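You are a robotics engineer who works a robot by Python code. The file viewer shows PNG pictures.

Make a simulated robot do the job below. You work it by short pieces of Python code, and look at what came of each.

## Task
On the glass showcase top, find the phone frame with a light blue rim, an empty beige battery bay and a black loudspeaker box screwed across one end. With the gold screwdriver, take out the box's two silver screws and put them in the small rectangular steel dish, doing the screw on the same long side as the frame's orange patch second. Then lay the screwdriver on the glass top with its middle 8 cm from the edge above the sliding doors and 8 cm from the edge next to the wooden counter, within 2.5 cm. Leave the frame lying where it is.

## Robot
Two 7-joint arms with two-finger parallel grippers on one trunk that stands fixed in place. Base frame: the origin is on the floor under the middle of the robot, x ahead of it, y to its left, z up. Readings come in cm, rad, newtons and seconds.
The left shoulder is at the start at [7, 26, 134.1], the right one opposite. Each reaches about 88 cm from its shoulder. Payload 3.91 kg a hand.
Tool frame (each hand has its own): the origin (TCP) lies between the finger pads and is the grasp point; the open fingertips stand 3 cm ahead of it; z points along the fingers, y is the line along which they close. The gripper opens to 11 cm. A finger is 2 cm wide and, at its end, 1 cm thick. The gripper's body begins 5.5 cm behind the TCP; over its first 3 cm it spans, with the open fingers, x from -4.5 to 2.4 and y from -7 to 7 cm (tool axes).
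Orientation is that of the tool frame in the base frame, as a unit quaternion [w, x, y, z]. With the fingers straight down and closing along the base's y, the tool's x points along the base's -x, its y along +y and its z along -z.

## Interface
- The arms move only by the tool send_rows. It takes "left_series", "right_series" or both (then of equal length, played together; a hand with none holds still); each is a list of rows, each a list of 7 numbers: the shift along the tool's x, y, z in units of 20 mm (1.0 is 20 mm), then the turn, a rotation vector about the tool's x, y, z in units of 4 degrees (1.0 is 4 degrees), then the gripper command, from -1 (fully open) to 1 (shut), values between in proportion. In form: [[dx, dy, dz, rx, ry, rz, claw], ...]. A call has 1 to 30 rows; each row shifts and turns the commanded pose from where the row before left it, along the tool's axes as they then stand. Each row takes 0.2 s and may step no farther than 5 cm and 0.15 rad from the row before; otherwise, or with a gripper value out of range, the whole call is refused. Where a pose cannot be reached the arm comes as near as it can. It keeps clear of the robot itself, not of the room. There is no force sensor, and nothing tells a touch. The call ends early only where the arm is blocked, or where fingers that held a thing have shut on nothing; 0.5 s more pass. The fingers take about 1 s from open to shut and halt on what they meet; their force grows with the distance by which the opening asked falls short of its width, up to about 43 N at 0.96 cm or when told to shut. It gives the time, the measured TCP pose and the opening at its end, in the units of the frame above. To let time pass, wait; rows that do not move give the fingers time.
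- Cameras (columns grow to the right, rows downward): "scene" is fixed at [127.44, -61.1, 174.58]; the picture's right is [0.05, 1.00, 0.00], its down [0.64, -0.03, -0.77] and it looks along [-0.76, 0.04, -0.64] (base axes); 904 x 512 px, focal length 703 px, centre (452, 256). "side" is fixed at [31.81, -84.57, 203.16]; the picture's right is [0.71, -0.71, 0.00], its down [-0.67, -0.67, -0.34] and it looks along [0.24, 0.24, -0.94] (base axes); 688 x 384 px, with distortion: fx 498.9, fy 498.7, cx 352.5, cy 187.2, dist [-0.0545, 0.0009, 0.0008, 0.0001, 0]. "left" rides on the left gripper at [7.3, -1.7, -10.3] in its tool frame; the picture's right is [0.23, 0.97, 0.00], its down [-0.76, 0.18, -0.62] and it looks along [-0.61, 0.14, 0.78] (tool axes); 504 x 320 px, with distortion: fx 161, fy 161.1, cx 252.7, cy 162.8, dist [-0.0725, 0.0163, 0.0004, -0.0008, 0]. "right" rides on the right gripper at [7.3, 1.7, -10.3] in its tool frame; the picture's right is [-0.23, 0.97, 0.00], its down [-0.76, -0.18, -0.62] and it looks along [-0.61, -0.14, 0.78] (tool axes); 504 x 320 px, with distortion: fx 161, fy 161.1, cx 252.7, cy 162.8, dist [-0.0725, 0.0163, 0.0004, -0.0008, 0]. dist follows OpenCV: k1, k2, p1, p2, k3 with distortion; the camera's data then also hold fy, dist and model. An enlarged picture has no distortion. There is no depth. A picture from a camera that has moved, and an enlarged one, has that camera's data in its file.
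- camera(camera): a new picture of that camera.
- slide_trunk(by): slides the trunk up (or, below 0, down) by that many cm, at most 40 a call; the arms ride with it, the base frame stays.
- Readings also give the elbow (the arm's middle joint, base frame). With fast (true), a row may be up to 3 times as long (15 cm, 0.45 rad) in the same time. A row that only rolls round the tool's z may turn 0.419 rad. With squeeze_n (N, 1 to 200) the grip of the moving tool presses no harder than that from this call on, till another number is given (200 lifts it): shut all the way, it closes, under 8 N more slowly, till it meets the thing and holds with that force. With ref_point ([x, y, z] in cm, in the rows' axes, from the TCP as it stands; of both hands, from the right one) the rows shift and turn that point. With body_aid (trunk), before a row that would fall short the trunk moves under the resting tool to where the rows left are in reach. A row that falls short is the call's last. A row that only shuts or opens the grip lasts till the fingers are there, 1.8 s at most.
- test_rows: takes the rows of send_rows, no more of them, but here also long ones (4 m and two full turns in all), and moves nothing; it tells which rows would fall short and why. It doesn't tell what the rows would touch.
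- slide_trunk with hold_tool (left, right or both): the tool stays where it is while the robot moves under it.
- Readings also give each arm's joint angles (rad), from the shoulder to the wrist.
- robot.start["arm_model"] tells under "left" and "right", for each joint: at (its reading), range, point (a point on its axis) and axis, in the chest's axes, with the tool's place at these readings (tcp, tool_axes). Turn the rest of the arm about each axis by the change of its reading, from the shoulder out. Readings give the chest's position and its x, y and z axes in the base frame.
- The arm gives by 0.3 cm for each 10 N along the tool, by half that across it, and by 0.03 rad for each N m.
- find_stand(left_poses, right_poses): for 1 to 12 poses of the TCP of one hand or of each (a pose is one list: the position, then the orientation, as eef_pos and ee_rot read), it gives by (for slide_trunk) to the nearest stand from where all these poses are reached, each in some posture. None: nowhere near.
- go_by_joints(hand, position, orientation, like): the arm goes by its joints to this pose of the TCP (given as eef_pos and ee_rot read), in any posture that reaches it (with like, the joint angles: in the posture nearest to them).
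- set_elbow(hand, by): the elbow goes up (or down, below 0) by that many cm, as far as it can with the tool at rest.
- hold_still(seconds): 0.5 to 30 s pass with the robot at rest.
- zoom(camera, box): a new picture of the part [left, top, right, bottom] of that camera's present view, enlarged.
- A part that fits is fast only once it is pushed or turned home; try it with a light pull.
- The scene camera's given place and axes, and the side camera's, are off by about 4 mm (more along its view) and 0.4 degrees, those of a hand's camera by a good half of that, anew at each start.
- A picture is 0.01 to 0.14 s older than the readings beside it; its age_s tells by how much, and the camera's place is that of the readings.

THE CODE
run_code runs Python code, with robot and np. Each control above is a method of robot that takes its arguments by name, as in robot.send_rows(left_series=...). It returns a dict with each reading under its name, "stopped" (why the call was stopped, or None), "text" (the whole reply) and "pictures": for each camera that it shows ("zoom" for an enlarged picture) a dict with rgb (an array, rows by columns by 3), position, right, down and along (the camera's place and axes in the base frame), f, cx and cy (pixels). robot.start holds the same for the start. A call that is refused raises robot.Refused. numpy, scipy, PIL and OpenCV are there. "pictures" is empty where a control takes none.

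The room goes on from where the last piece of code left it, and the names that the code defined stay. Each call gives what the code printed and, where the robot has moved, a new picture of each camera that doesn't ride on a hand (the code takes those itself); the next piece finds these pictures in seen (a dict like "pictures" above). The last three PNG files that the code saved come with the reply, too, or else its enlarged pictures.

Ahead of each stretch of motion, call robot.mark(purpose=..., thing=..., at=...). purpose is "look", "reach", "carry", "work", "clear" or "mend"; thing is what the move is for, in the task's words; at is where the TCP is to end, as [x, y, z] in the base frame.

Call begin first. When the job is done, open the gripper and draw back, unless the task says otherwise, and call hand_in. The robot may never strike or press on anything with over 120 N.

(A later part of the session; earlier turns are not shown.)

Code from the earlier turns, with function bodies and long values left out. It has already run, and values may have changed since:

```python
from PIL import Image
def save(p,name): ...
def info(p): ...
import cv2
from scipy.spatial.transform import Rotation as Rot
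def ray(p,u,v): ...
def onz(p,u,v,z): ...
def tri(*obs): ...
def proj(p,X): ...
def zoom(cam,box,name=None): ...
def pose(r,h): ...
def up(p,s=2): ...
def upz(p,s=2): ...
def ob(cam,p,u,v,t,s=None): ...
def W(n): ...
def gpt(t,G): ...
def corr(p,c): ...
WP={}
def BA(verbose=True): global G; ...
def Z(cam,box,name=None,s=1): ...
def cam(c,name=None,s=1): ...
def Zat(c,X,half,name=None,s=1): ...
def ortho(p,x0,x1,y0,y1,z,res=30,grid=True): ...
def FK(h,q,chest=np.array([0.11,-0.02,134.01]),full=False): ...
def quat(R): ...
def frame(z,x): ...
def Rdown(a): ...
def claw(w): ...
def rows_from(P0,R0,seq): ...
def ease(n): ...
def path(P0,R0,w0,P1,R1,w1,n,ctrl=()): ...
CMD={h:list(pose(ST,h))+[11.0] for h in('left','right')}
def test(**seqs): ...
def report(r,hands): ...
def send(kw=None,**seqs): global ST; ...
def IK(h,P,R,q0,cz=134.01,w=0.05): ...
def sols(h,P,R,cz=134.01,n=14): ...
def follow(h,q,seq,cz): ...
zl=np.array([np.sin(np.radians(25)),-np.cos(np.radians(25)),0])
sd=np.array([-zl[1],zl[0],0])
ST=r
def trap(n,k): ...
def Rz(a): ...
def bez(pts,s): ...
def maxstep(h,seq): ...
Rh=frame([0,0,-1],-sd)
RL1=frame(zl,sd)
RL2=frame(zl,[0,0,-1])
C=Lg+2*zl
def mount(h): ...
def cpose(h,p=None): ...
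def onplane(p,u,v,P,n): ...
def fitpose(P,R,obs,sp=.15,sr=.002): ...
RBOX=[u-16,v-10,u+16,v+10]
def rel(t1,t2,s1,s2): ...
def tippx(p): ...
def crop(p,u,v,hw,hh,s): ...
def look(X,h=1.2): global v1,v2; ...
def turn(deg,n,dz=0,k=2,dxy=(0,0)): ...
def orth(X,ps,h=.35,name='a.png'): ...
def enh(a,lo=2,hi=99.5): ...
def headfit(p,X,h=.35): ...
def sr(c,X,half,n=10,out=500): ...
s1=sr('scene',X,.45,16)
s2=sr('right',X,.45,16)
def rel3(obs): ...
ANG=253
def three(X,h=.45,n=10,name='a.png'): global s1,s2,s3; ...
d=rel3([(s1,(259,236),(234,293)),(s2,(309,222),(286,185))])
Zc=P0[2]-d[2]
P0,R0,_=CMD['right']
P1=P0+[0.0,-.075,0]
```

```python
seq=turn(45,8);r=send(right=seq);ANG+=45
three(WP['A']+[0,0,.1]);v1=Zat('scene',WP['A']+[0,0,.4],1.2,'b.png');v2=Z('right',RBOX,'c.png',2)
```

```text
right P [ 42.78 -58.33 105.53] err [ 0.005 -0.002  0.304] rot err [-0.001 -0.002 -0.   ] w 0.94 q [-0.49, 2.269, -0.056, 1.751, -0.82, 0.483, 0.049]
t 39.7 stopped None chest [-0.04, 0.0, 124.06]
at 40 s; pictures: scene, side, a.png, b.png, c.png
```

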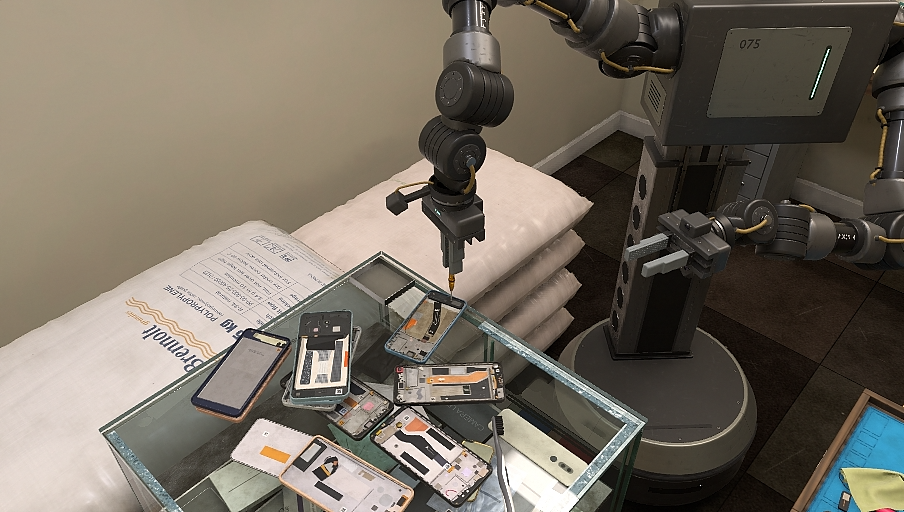

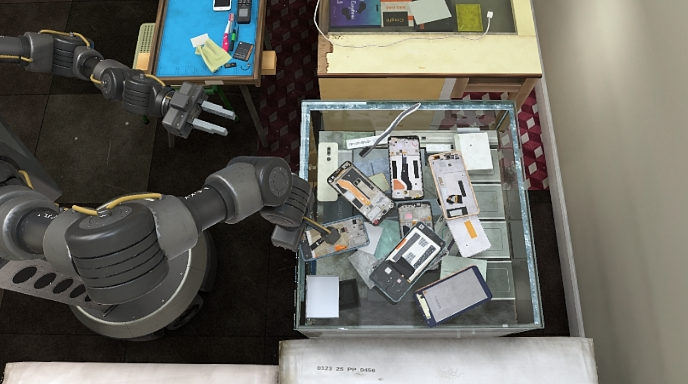

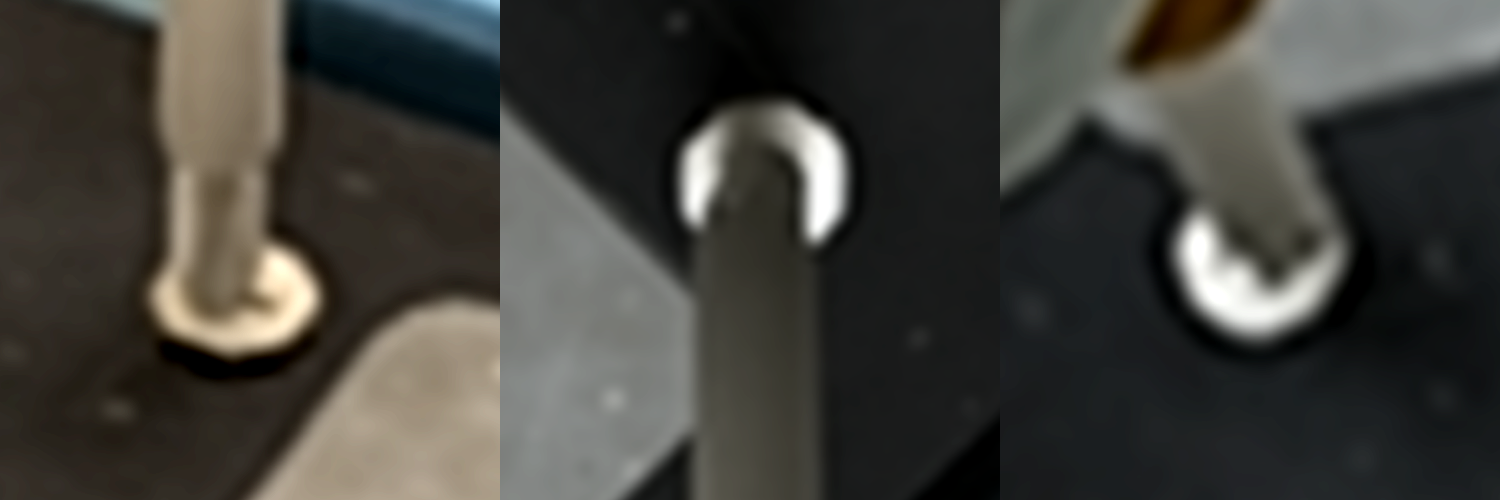

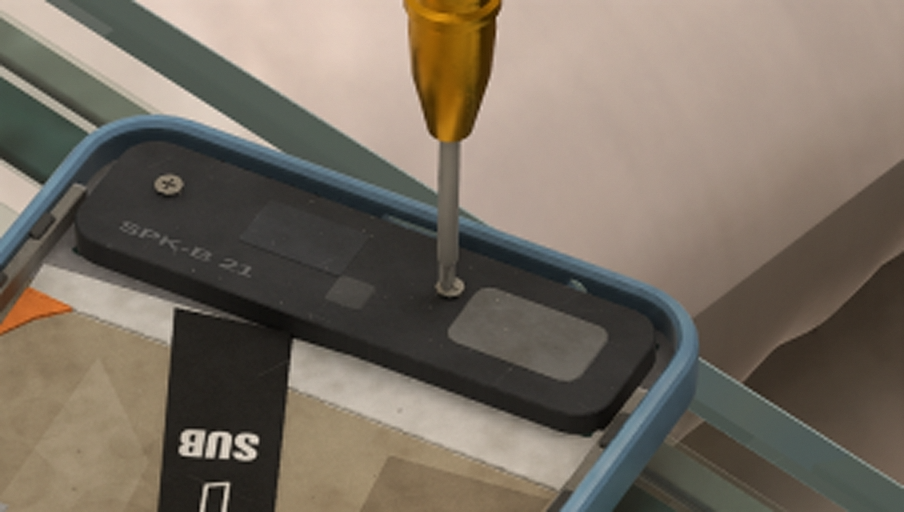

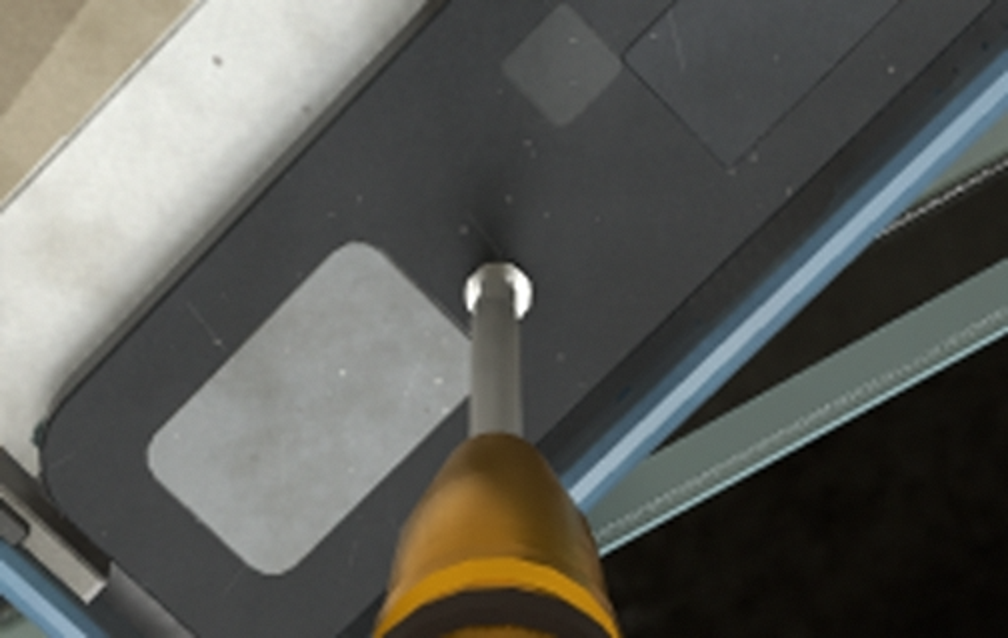

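```python
P0,R0,_=CMD['right']
robot.mark(purpose='mend',thing='gold screwdriver',at=(P0+[0,0,-3.4]).tolist())
P1=P0+R0@[.22,.04,0]
r=send(right=[(P0+R0@[.12,.02,0],R0,0),(P1,R0,0),(P1,R0,1.03)])
def handview(name='c.png'):
    global h1
    h1=Z('right',[215,95,295,205],None,2);Image.fromarray(h1['rgb'][:,350:650]).resize((450,957),Image.BICUBIC).save(name)
three(WP['A']+[0,0,.1]);v2=Z('right',RBOX,'b.png',2);handview()
```

```text
right P [ 42.8  -58.53 105.25] err [-0.043  0.011  0.024] rot err [ 0.002 -0.001 -0.   ] w 1.0 q [-0.496, 2.264, -0.059, 1.744, -0.817, 0.483, 0.042]
t 41.2 stopped None chest [0.09, -0.14, 124.02]
at 42 s; pictures: scene, side, a.png, b.png, c.png
```

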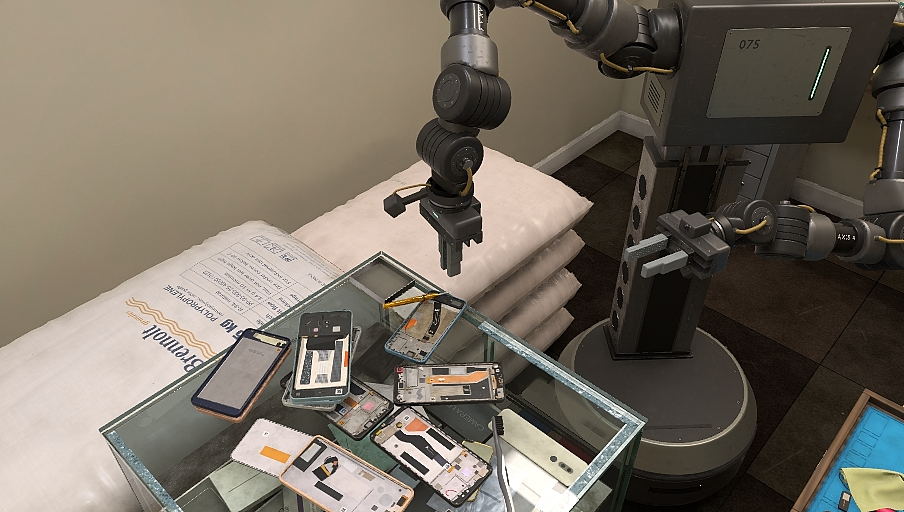

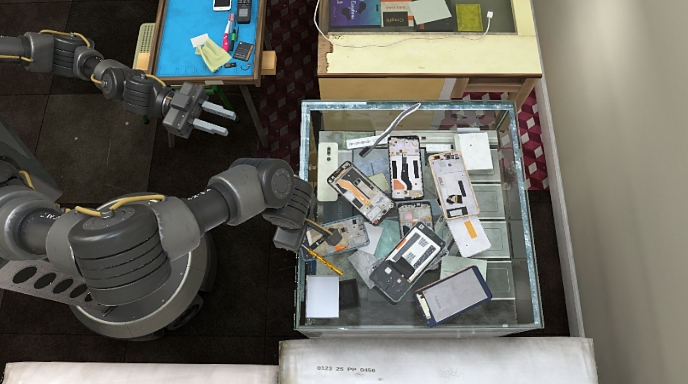

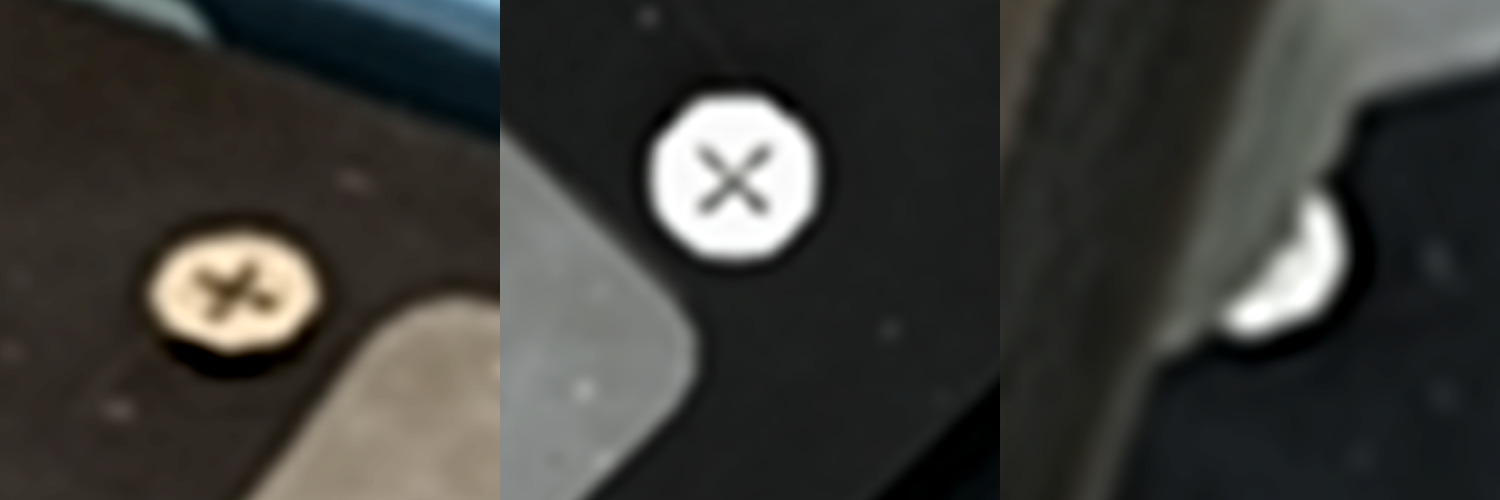

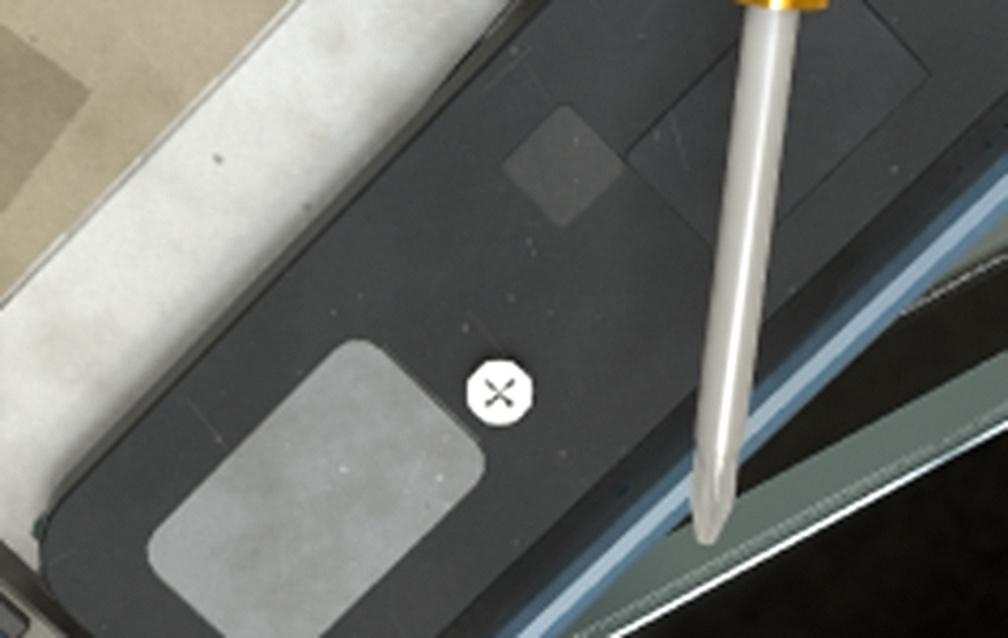

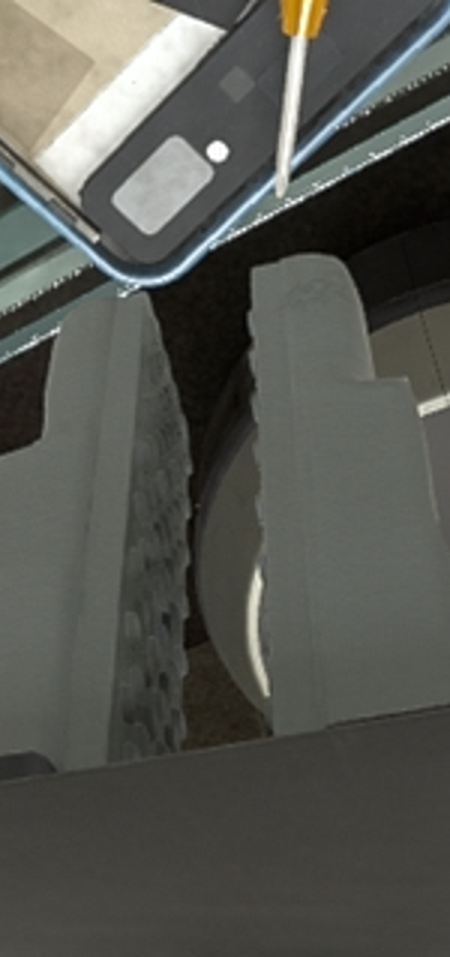

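```python
X=np.array([43.3,-63.5,95.7])
f1=Zat('scene',X,4,'a.png');f2=Zat('side',X,6,'b.png',2);f3=Z('right',[190,15,340,135],'c.png',2)
```

```text
at 42 s; pictures: a.png, b.png, c.png
```

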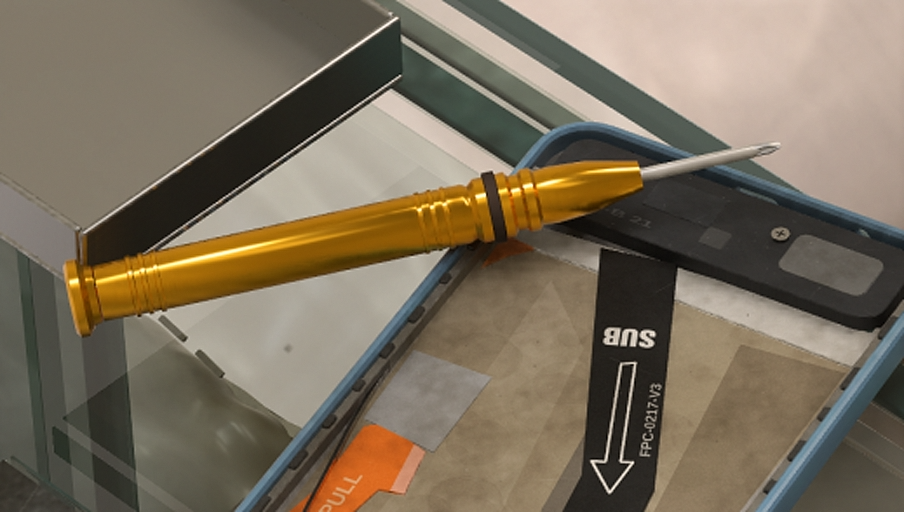

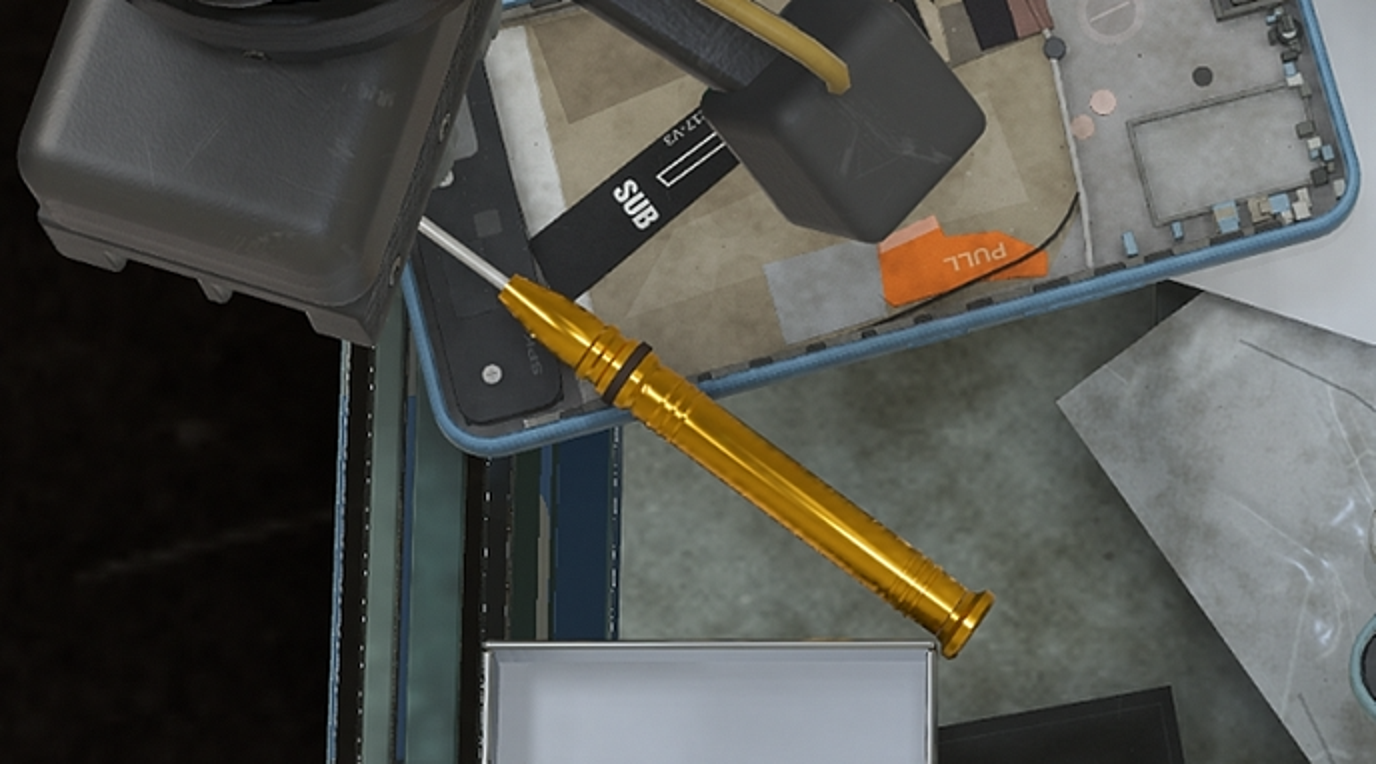

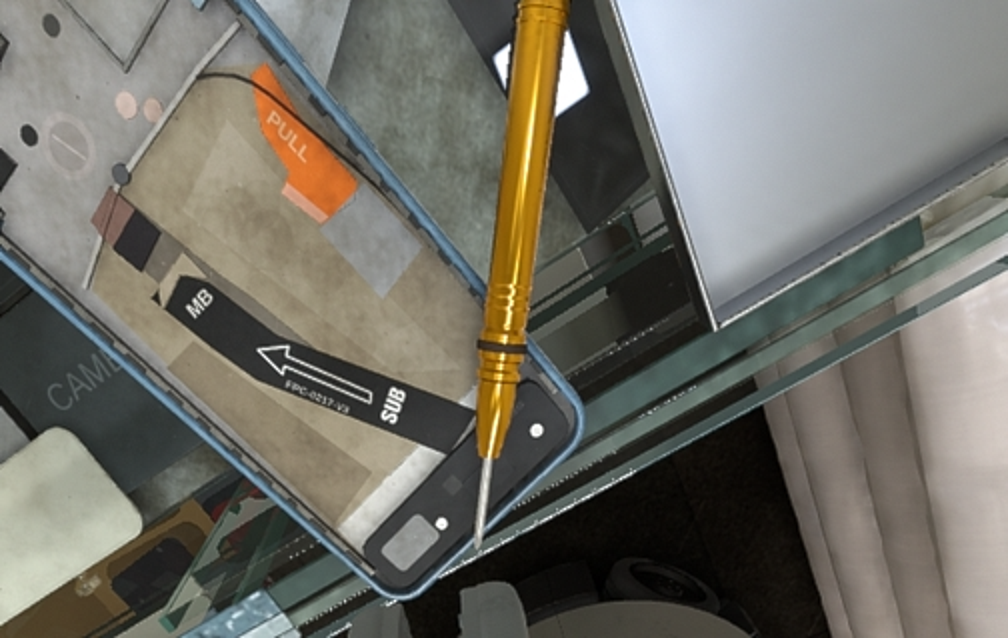

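```python
tipF=tri((f1,781,145),(f3,478,549));noseF=tri((f1,641,175),(f2,507,285));ringF=tri((f1,491,206),(f2,628,374));buttF=tri((f1,72,299),(f2,973,627))
for n,a in zip(('tip','nose','ring','butt'),(tipF,noseF,ringF,buttF)):print(n,a[0],np.round(a[1],3),np.linalg.norm(a[0]-buttF[0]))
u_dir=noseF[0]-buttF[0];u_dir/=np.linalg.norm(u_dir);print(u_dir,np.degrees(np.arctan2(u_dir[1],u_dir[0])),np.degrees(np.arcsin(u_dir[2])))
print('dish TR',tri((f1,81,233),(f2,936,643))[0],WP['dTR'],'TL',tri((f1,401,17),(f2,483,644))[0],WP['dTL'],'B',onz(f2,491,373,WP['B'][2]),WP['B'])
# profile from the scene picture
vd=(ringF[0]-f1['position']);vd/=np.linalg.norm(vd);nrm=vd-u_dir*(vd@u_dir);nrm/=np.linalg.norm(nrm);side=np.cross(nrm,u_dir)
g=sr('scene',(noseF[0]+buttF[0])/2,1,1)
aa,bb=np.meshgrid(np.arange(-.4,11.8,.01),np.arange(-1,1,.01));XX=buttF[0]+aa[...,None]*u_dir+bb[...,None]*side
dd=XX-f1['position'];w=dd@f1['along'];im=cv2.remap(f1['rgb'],(f1['cx']+f1['f']*(dd@f1['right'])/w).astype('f4'),(f1['cy']+f1['f']*(dd@f1['down'])/w).astype('f4'),cv2.INTER_CUBIC).copy()
for a in range(12):cv2.line(im,(40+100*a,0),(40+100*a,25),(0,255,0),1);cv2.putText(im,str(a),(42+100*a,18),0,.5,(0,255,0),1)
Image.fromarray(im).save('a.png')
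hsv=cv2.cvtColor(im,cv2.COLOR_RGB2HSV);m=(hsv[...,1]>150)&(hsv[...,0]>10)&(hsv[...,0]<35);m[:28]=0
print([(round(a*.01-.4,1),round((np.ptp(np.where(m[:,a])[0])+1)*.01,2)) for a in range(40,950,10) if m[:,a].any()])
gl=Zat('side',CMD['left'][0]-2*zl,6,'b.png',2);gl2=Zat('scene',CMD['left'][0]-2*zl,5,'c.png')
```

```text
tip [ 41.895 -58.333  96.546] [0.042 0.042] 11.284048310749018
nose [ 42.279 -60.5    96.372] [0.012 0.012] 9.077126142370881
ring [ 42.661 -62.847  96.154] [0.027 0.027] 6.6892566937862785
butt [ 43.753 -69.407  95.428] [0.024 0.024] 0.0
[-0.162  0.981  0.104] 99.39460946946066 5.969812178004741
dish TR [ 43.087 -69.264  96.199] [ 43.061 -69.251  96.192] TL [ 38.142 -64.285  96.134] [ 38.205 -64.327  96.183] B [ 41.205 -61.151  95.559] [ 41.189 -61.182  95.559]
[(0.0, np.float64(1.16)), (0.1, np.float64(1.2)), (0.2, np.float64(1.18)), (0.3, np.float64(1.18)), (0.4, np.float64(0.89)), (0.5, np.float64(0.91)), (0.6, np.float64(0.91)), (0.7, np.float64(0.91)), (0.8, np.float64(0.91)), (0.9, np.float64(0.93)), (1.0, np.float64(0.93)), (1.1, np.float64(0.94)), (1.2, np.float64(0.94)), (1.3, np.float64(0.99)), (1.4, np.float64(0.92)), (1.5, np.float64(1.08)), (1.6, np.float64(1.13)), (1.7, np.float64(0.91)), (1.8, np.float64(0.9)), (1.9, np.float64(0.9)), (2.0, np.float64(0.91)), (2.1, np.float64(0.91)), (2.2, np.float64(0.91)), (2.3, np.float64(0.9)), (2.4, np.float64(0.91)), (2.5, np.float64(0.91)), (2.6, np.float64(0.91)), (2.7, np.float64(0.91)), (2.8, np.float64(0.9)), (2.9, np.float64(0.91)), (3.0, np.float64(0.91)), (3.1, np.float64(0.91)), (3.2, np.float64(0.9)), (3.3, np.float64(0.9)), (3.4, np.float64(0.91)), (3.5, np.float64(0.91)), (3.6, np.float64(0.91)), (3.7, np.float64(0.9)), (3.8, np.float64(0.9)), (3.9, np.float64(0.91)), (4.0, np.float64(0.91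)), (4.1, np.float64(0.91)), (4.2, np.float64(0.9)), (4.3, np.float64(0.91)), (4.4, np.float64(0.91)), (4.5, np.float64(0.91)), (4.6, np.float64(0.9)), (4.7, np.float64(0.9)), (4.8, np.float64(0.91)), (4.9, np.float64(0.91)), (5.0, np.float64(0.91)), (5.1, np.float64(0.9)), (5.2, np.float64(0.9)), (5.3, np.float64(0.91)), (5.4, np.float64(0.91)), (5.5, np.float64(0.91)), (5.6, np.float64(0.89)), (5.7, np.float64(0.9)), (5.8, np.float64(0.9)), (5.9, np.float64(0.97)), (6.0, np.float64(0.95)), (6.1, np.float64(0.93)), (6.2, np.float64(0.96)), (6.3, np.float64(1.15)), (6.4, np.float64(1.32)), (6.5, np.float64(1.34)), (6.6, np.float64(1.33)), (6.7, np.float64(1.36)), (6.8, np.float64(1.29)), (6.9, np.float64(1.3)), (7.0, np.float64(1.22)), (7.1, np.float64(1.21)), (7.2, np.float64(0.96)), (7.3, np.float64(0.97)), (7.4, np.float64(0.82)), (7.5, np.float64(0.85)), (7.6, np.float64(0.86)), (7.7, np.float64(0.92)), (7.8, np.float64(0.91)), (7.9, np.float64(0.89)), (8.0, np.float64(0.88)), (8.1, np.float64(0.84)), (8.2, np.float64(0.81)), (8.3, np.float64(0.78)), (8.4, np.float64(0.74)), (8.5, np.float64(0.7)), (8.6, np.float64(0.65)), (8.7, np.float64(0.61)), (8.8, np.float64(0.56)), (8.9, np.float64(0.52)), (9.0, np.float64(0.48))]
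at 42 s; pictures: a.png, b.png, c.png
```

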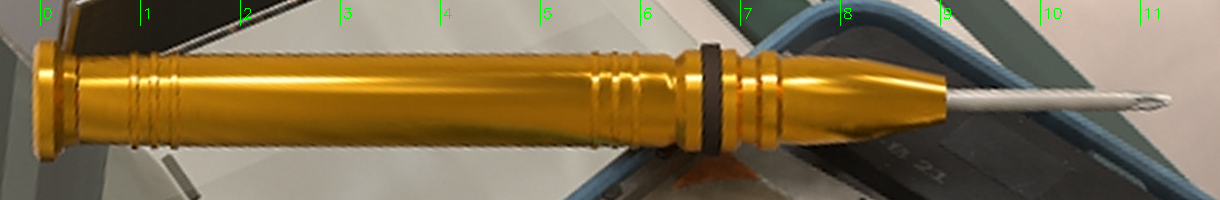

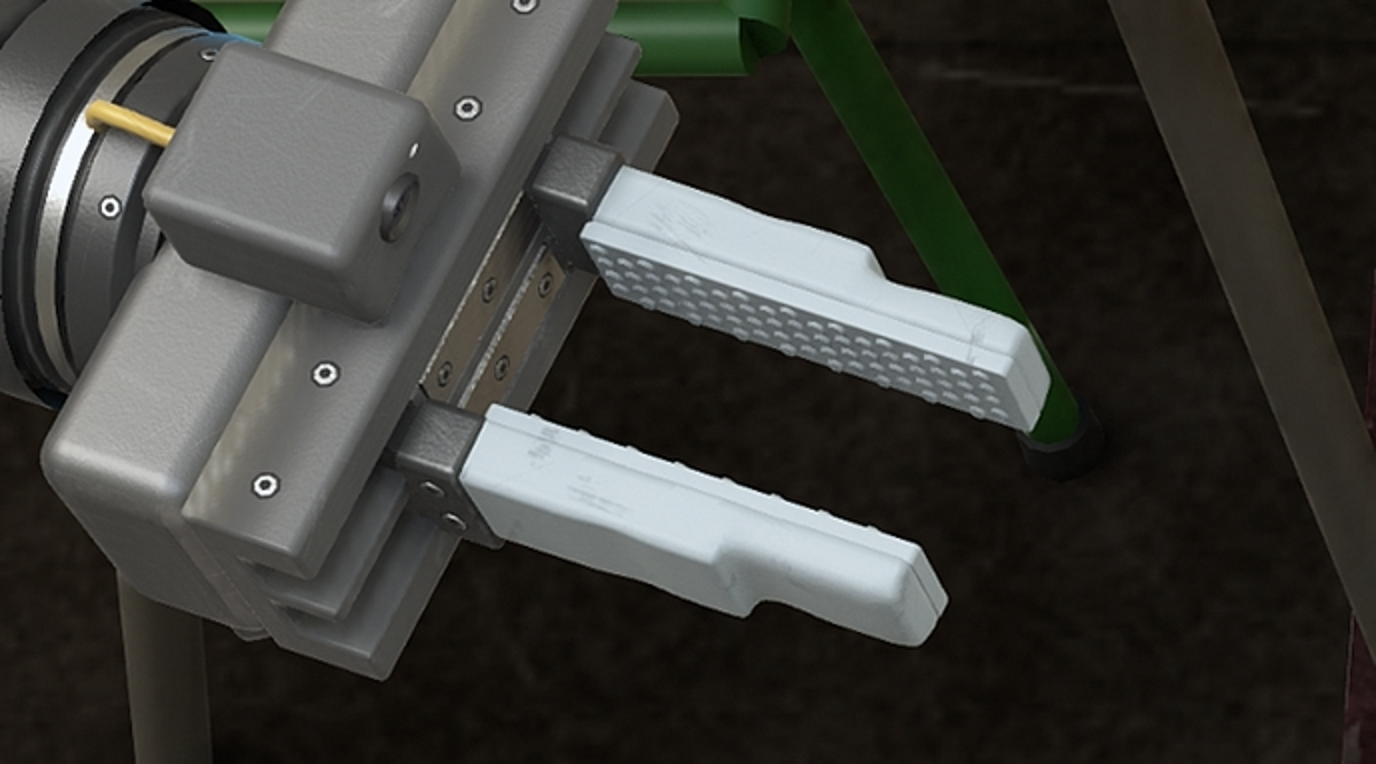

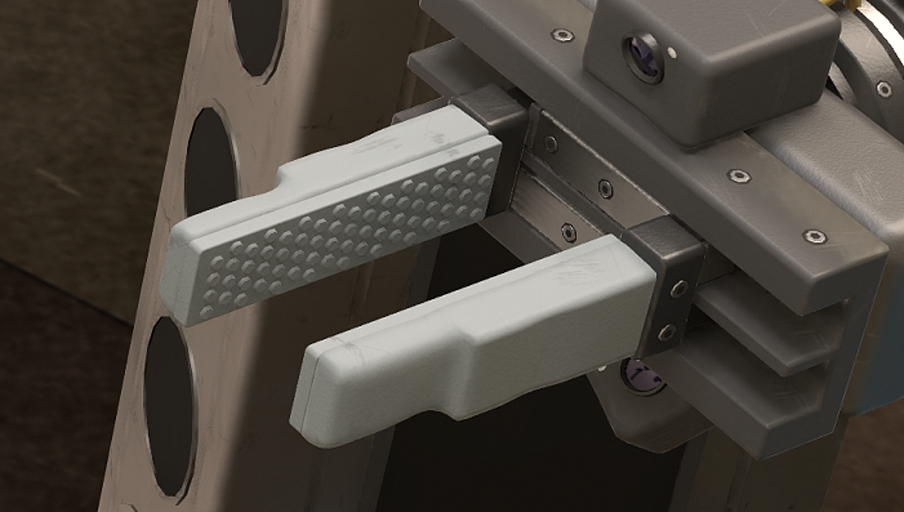

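```python
cLb=tuple(CMD['left']);X=tri((gl,583,228),(gl2,501,141))[0];X2=tri((gl,1003,372),(gl2,197,250))[0];print('pad base',cLb[1].T@(X-cLb[0]),'pad end',cLb[1].T@(X2-cLb[0]))
zt=np.array([0,0,-1.])+u_dir*u_dir[2];Rp=frame(zt,-u_dir);Cp=buttF[0]+3.3*u_dir;Pp=Cp-Rp[:,2]*2.45
fa,fb=onz(f2,700,400,95.3),onz(f2,1200,280,95.3);fn=np.cross((fb-fa)/np.linalg.norm(fb-fa),[0,0,1])
for x in(-1,1):
    for y in(-1.75,1.75):
        Xc=Pp+Rp@[x,y,3];print(Xc,'frame gap',round((Xc-fa)@fn,2),'dish gap',round((Xc[0]+Xc[1]+26.15)/1.414,2))
seq=path(*CMD['right'],Pp-Rp[:,2]*2.2,Rp,1.5,7,ctrl=[Pp-Rp[:,2]*6]);seq=[(a,b,1.5) for a,b,c in seq]
seq+=path(*seq[-1],Pp,Rp,1.5,4)
t=test(right=seq);print(t,maxstep('right',seq))
if 'every row' in t:
    robot.mark(purpose='mend',thing='gold screwdriver',at=Pp.tolist())
    r=send(right=seq)
    a1=Zat('scene',Cp,4,'a.png');a2=Z('right',[205,95,305,185],'b.png',2)
```

```text
pad base [-3.214  0.402 -2.69 ] pad end [-3.164  0.342  4.508]
[ 44.772 -64.845  95.328] frame gap 0.14 dish gap 4.3
[ 41.319 -65.417  95.328] frame gap 2.43 dish gap 1.45
[ 45.097 -66.808  95.12 ] frame gap 1.64 dish gap 3.14
[ 41.644 -67.379  95.12 ] frame gap 3.93 dish gap 0.29
every row is in reach (np.float64(2.2841592113659677), np.float64(0.06897343017417439))
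right P [ 43.24 -66.5   98.32] err [-0.019 -0.08   0.112] rot err [ 0.004 -0.005 -0.001] w 1.51 q [-0.784, 2.143, -0.005, 1.36, -0.749, 0.656, 0.115]
t 44.2 stopped None chest [0.06, -0.12, 124.02]
at 44 s; pictures: scene, side, a.png, b.png
```

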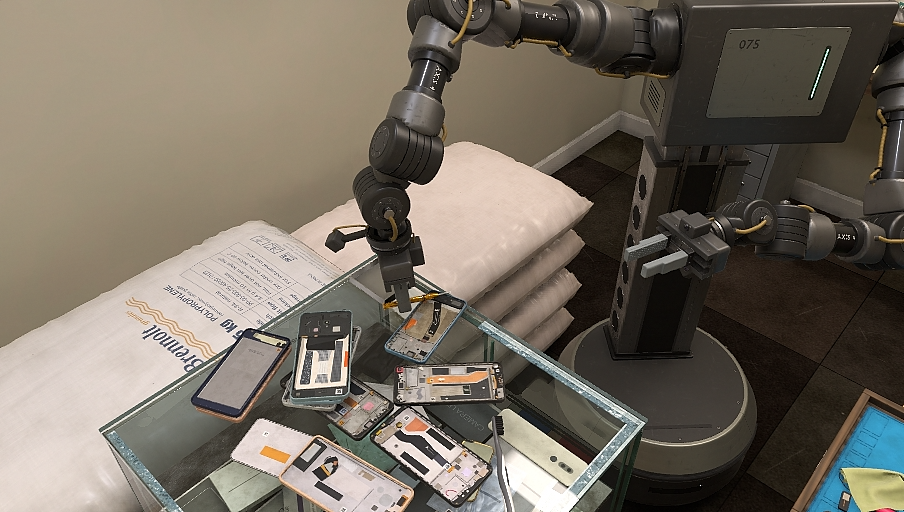

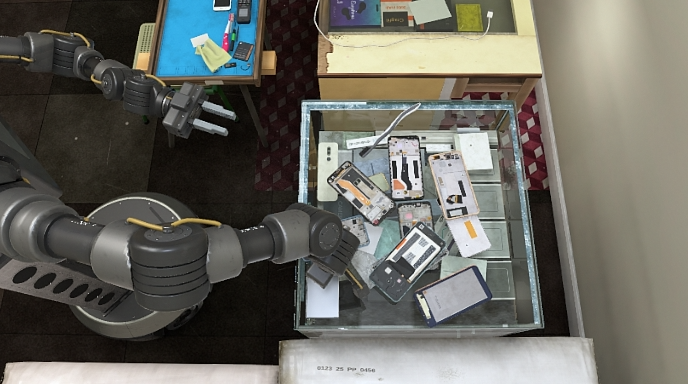

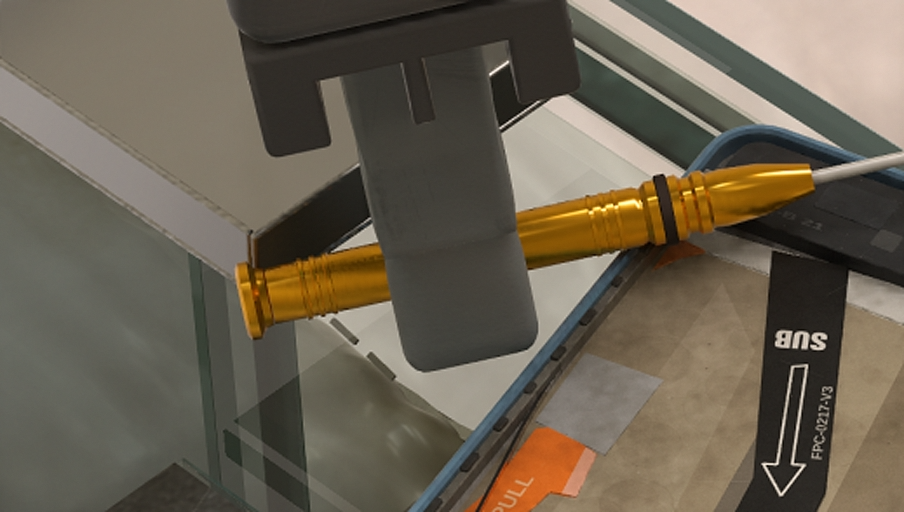

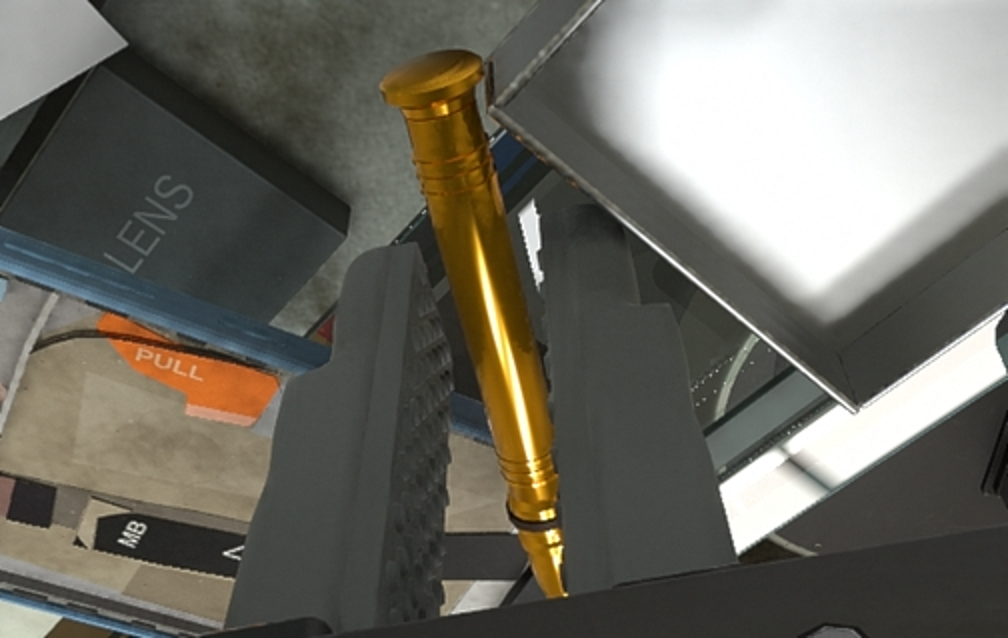

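```python
r=send(right=[(Pp,Rp,0)])
C2=C.copy();C2[2]=104.0;Hp2=C2-5.4*sd+[0,0,2.55];Lg2=C2-2*zl;Lpre2=Lg2-3.5*zl
rseq=[(Pp+[.05,0,.4],Rp,0),(Pp+[.15,0.05,1.3],Rp,0)];E=rseq[-1][0]
ss=np.cumsum(np.interp(np.arange(17),[0,5,11,16],[.7,1.3,1.3,.25]));ss/=ss[-1];rv=Rot.from_matrix(Rp.T@Rh).as_rotvec()
rseq+=[(bez([E,E+[0,0,9],Hp2+[0,-10,0],Hp2],s),Rp@Rot.from_rotvec(rv*e).as_matrix(),0) for s,e in zip(ss,ease(17))]
lseq=path(*CMD['left'],Lpre2,RL1,2.2,len(rseq))
t=test(right=rseq,left=lseq);print(t,maxstep('right',rseq),maxstep('left',lseq))
t2=test(right=rseq+[rseq[-1],(C2+[0,0,12.5],Rh,2),(C2+[0,0,12.5],Rh,2),(C2+[0,0,4.1],Rh,2)],left=lseq+[(Lg2,RL1,2),(Lg2,RL1,1),(Lg2,RL2,1),(Lg2,RL2,1)]);print(t2)
if 'every row' in t and 'every row' in t2 and .7<r['right_grip_width']<.9:
    robot.mark(purpose='mend',thing='gold screwdriver',at=Hp2.tolist())
    r=send(right=rseq,left=lseq)
    a1=Zat('scene',C2-3*sd,7,'a.png');a2=Z('left',[180,80,330,190],'b.png',2);a3=Zat('side',C2-3*sd,7,'c.png',2)
```

```text
right P [ 43.21 -66.4   98.26] err [-0.049  0.02   0.052] rot err [ 0.003  0.003 -0.001] w 0.81 q [-0.794, 2.15, -0.002, 1.353, -0.75, 0.665, 0.117]
t 45.0 stopped None chest [0.06, -0.12, 124.02]
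every row is in reach (np.float64(2.7881403087864856), np.float64(0.10902572959053232)) (np.float64(0.3656641271385532), np.float64(0.11771240495052605))
every row is in reach
right P [ 44.18 -61.69 105.2 ] err [ -1.826 -22.76   -1.35 ] rot err [ 0.07  -0.036  0.951] w 0.0 q [-0.581, 2.18, 0.059, 1.524, -0.948, 0.597, 0.52]
left P [ 47.6  -29.71 106.17] err [-0.976  1.953  2.17 ] rot err [-0.424  0.906 -0.001] w 2.71 q [0.906, -0.131, -1.428, 1.557, 0.152, -0.449, 0.251]
t 47.0 stopped stopped in row 8 (right hand): the held thing left the tool; the commanded pose is now the measured one chest [0.0, -0.09, 124.13]
at 47 s; pictures: scene, side, a.png, b.png, c.png
```

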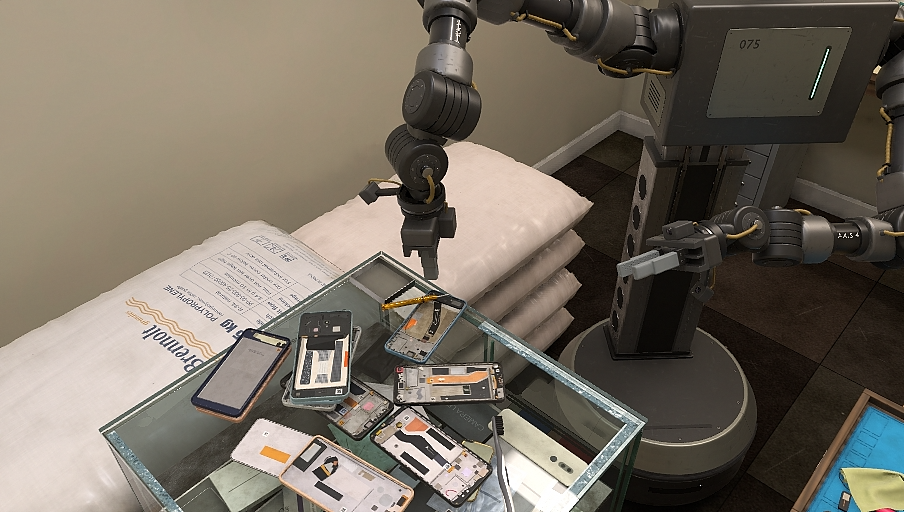

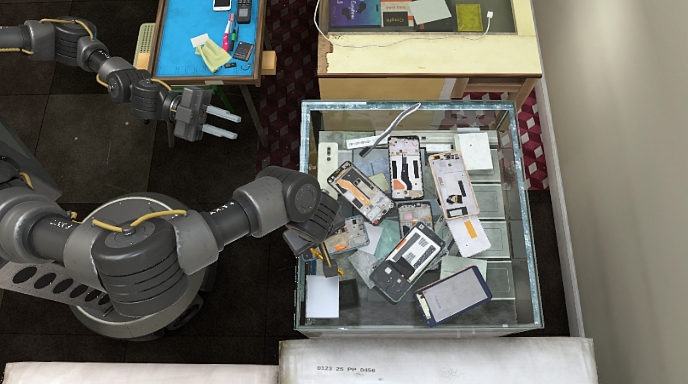

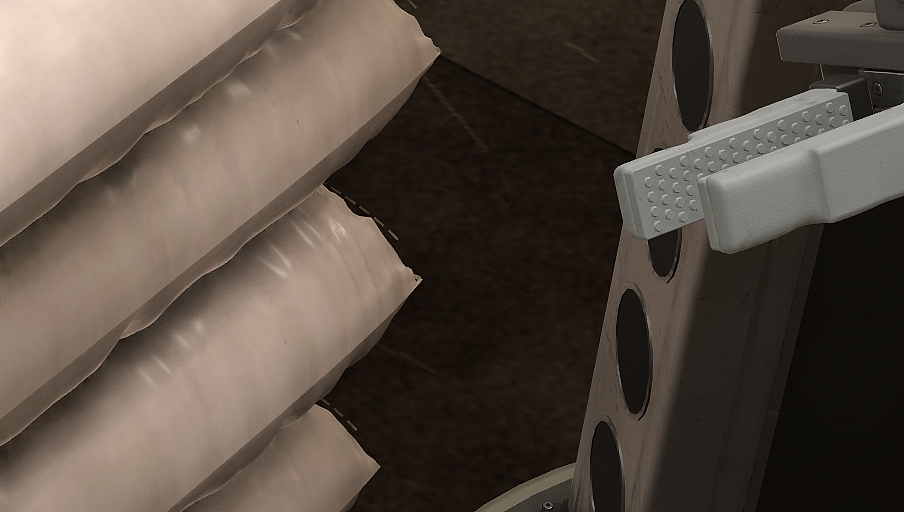

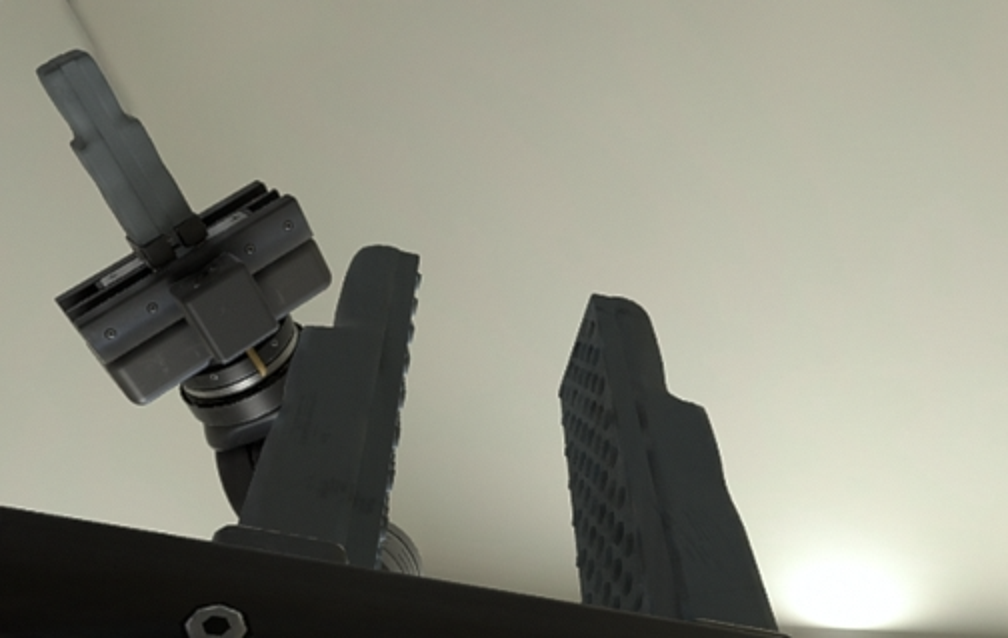

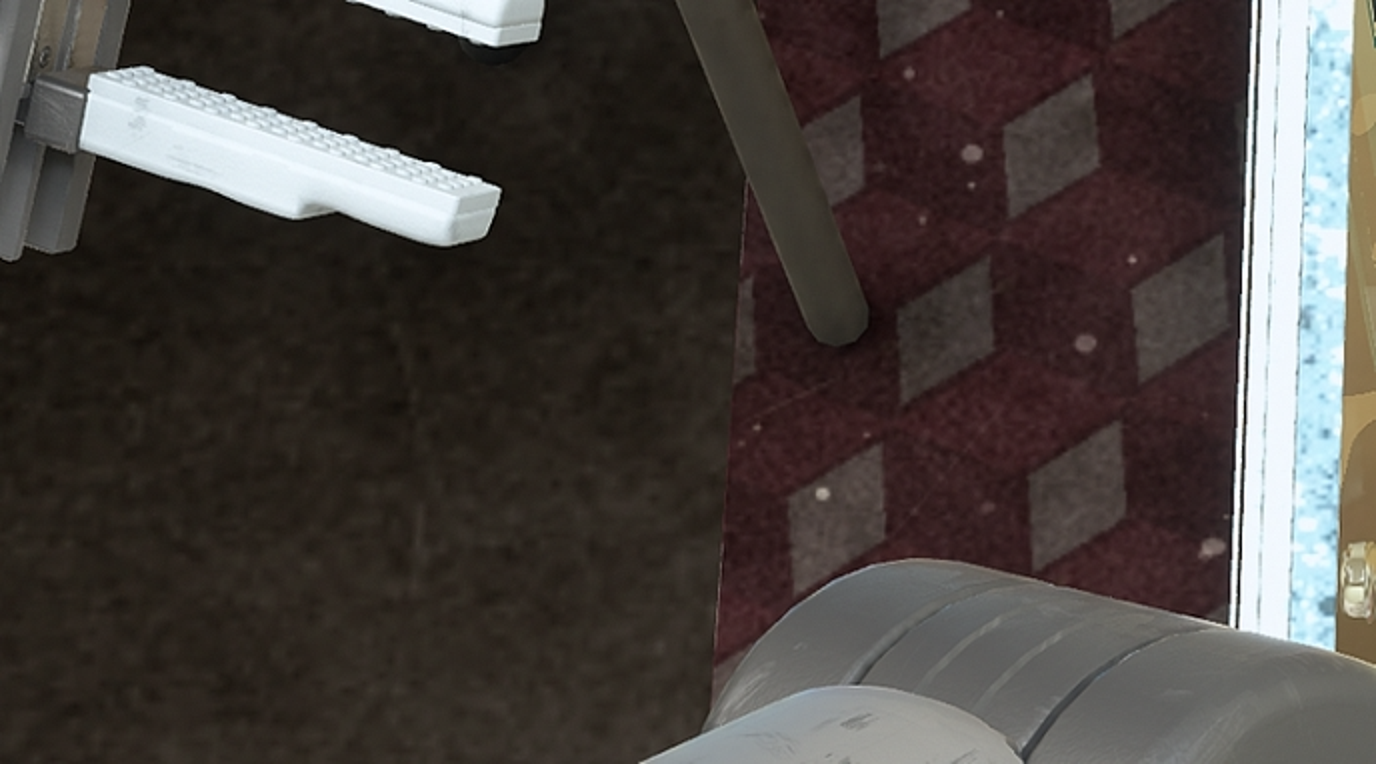

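```python
print(r['text'])
for h in CMD:
    P,R=pose(ST,h);c=cpose(h);CMD[h]=[(P+c[0])/2,Rot.from_matrix([R,c[1]]).mean().as_matrix(),{'left':2.7,'right':0}[h]]
X=np.array([43.3,-63.5,95.7])
f1=Zat('scene',X,4,'a.png');f2=Zat('side',X,6,'b.png',2);f3=Z('right',[190,45,340,155],'c.png',2)
```

```text
time: 47.0
left_eef_pos: [47.6, -29.71, 106.17]
left_ee_rot: [0.68, 0.532, 0.465, -0.197]
left_grip_width: 2.71
left_joint angles: [0.906, -0.131, -1.428, 1.557, 0.152, -0.449, 0.251]
left_elbow: [36.52, 18.13, 101.7]
right_eef_pos: [44.18, -61.69, 105.2]
right_ee_rot: [0.024, -0.639, 0.768, 0.029]
right_grip_width: 0.0
right_joint angles: [-0.581, 2.18, 0.059, 1.524, -0.948, 0.597, 0.52]
right_elbow: [21.27, -56.94, 140.67]
left joints allow a turn about the tool's z of: [4.189, -1.222]
right joints allow a turn about the tool's z of: [2.618, -4.014]
trunk travel left (down, up): [-75.0, 19.0]
chest position: [0.0, -0.09, 124.13]
chest axes: [[1.0, 0.0, 0.0], [0.0, 1.0, 0.0], [0.0, 0.0, 1.0]]
stopped in row 8 (right hand): the held thing left the tool; the commanded pose is now the measured one
at 47 s; pictures: a.png, b.png, c.png
```

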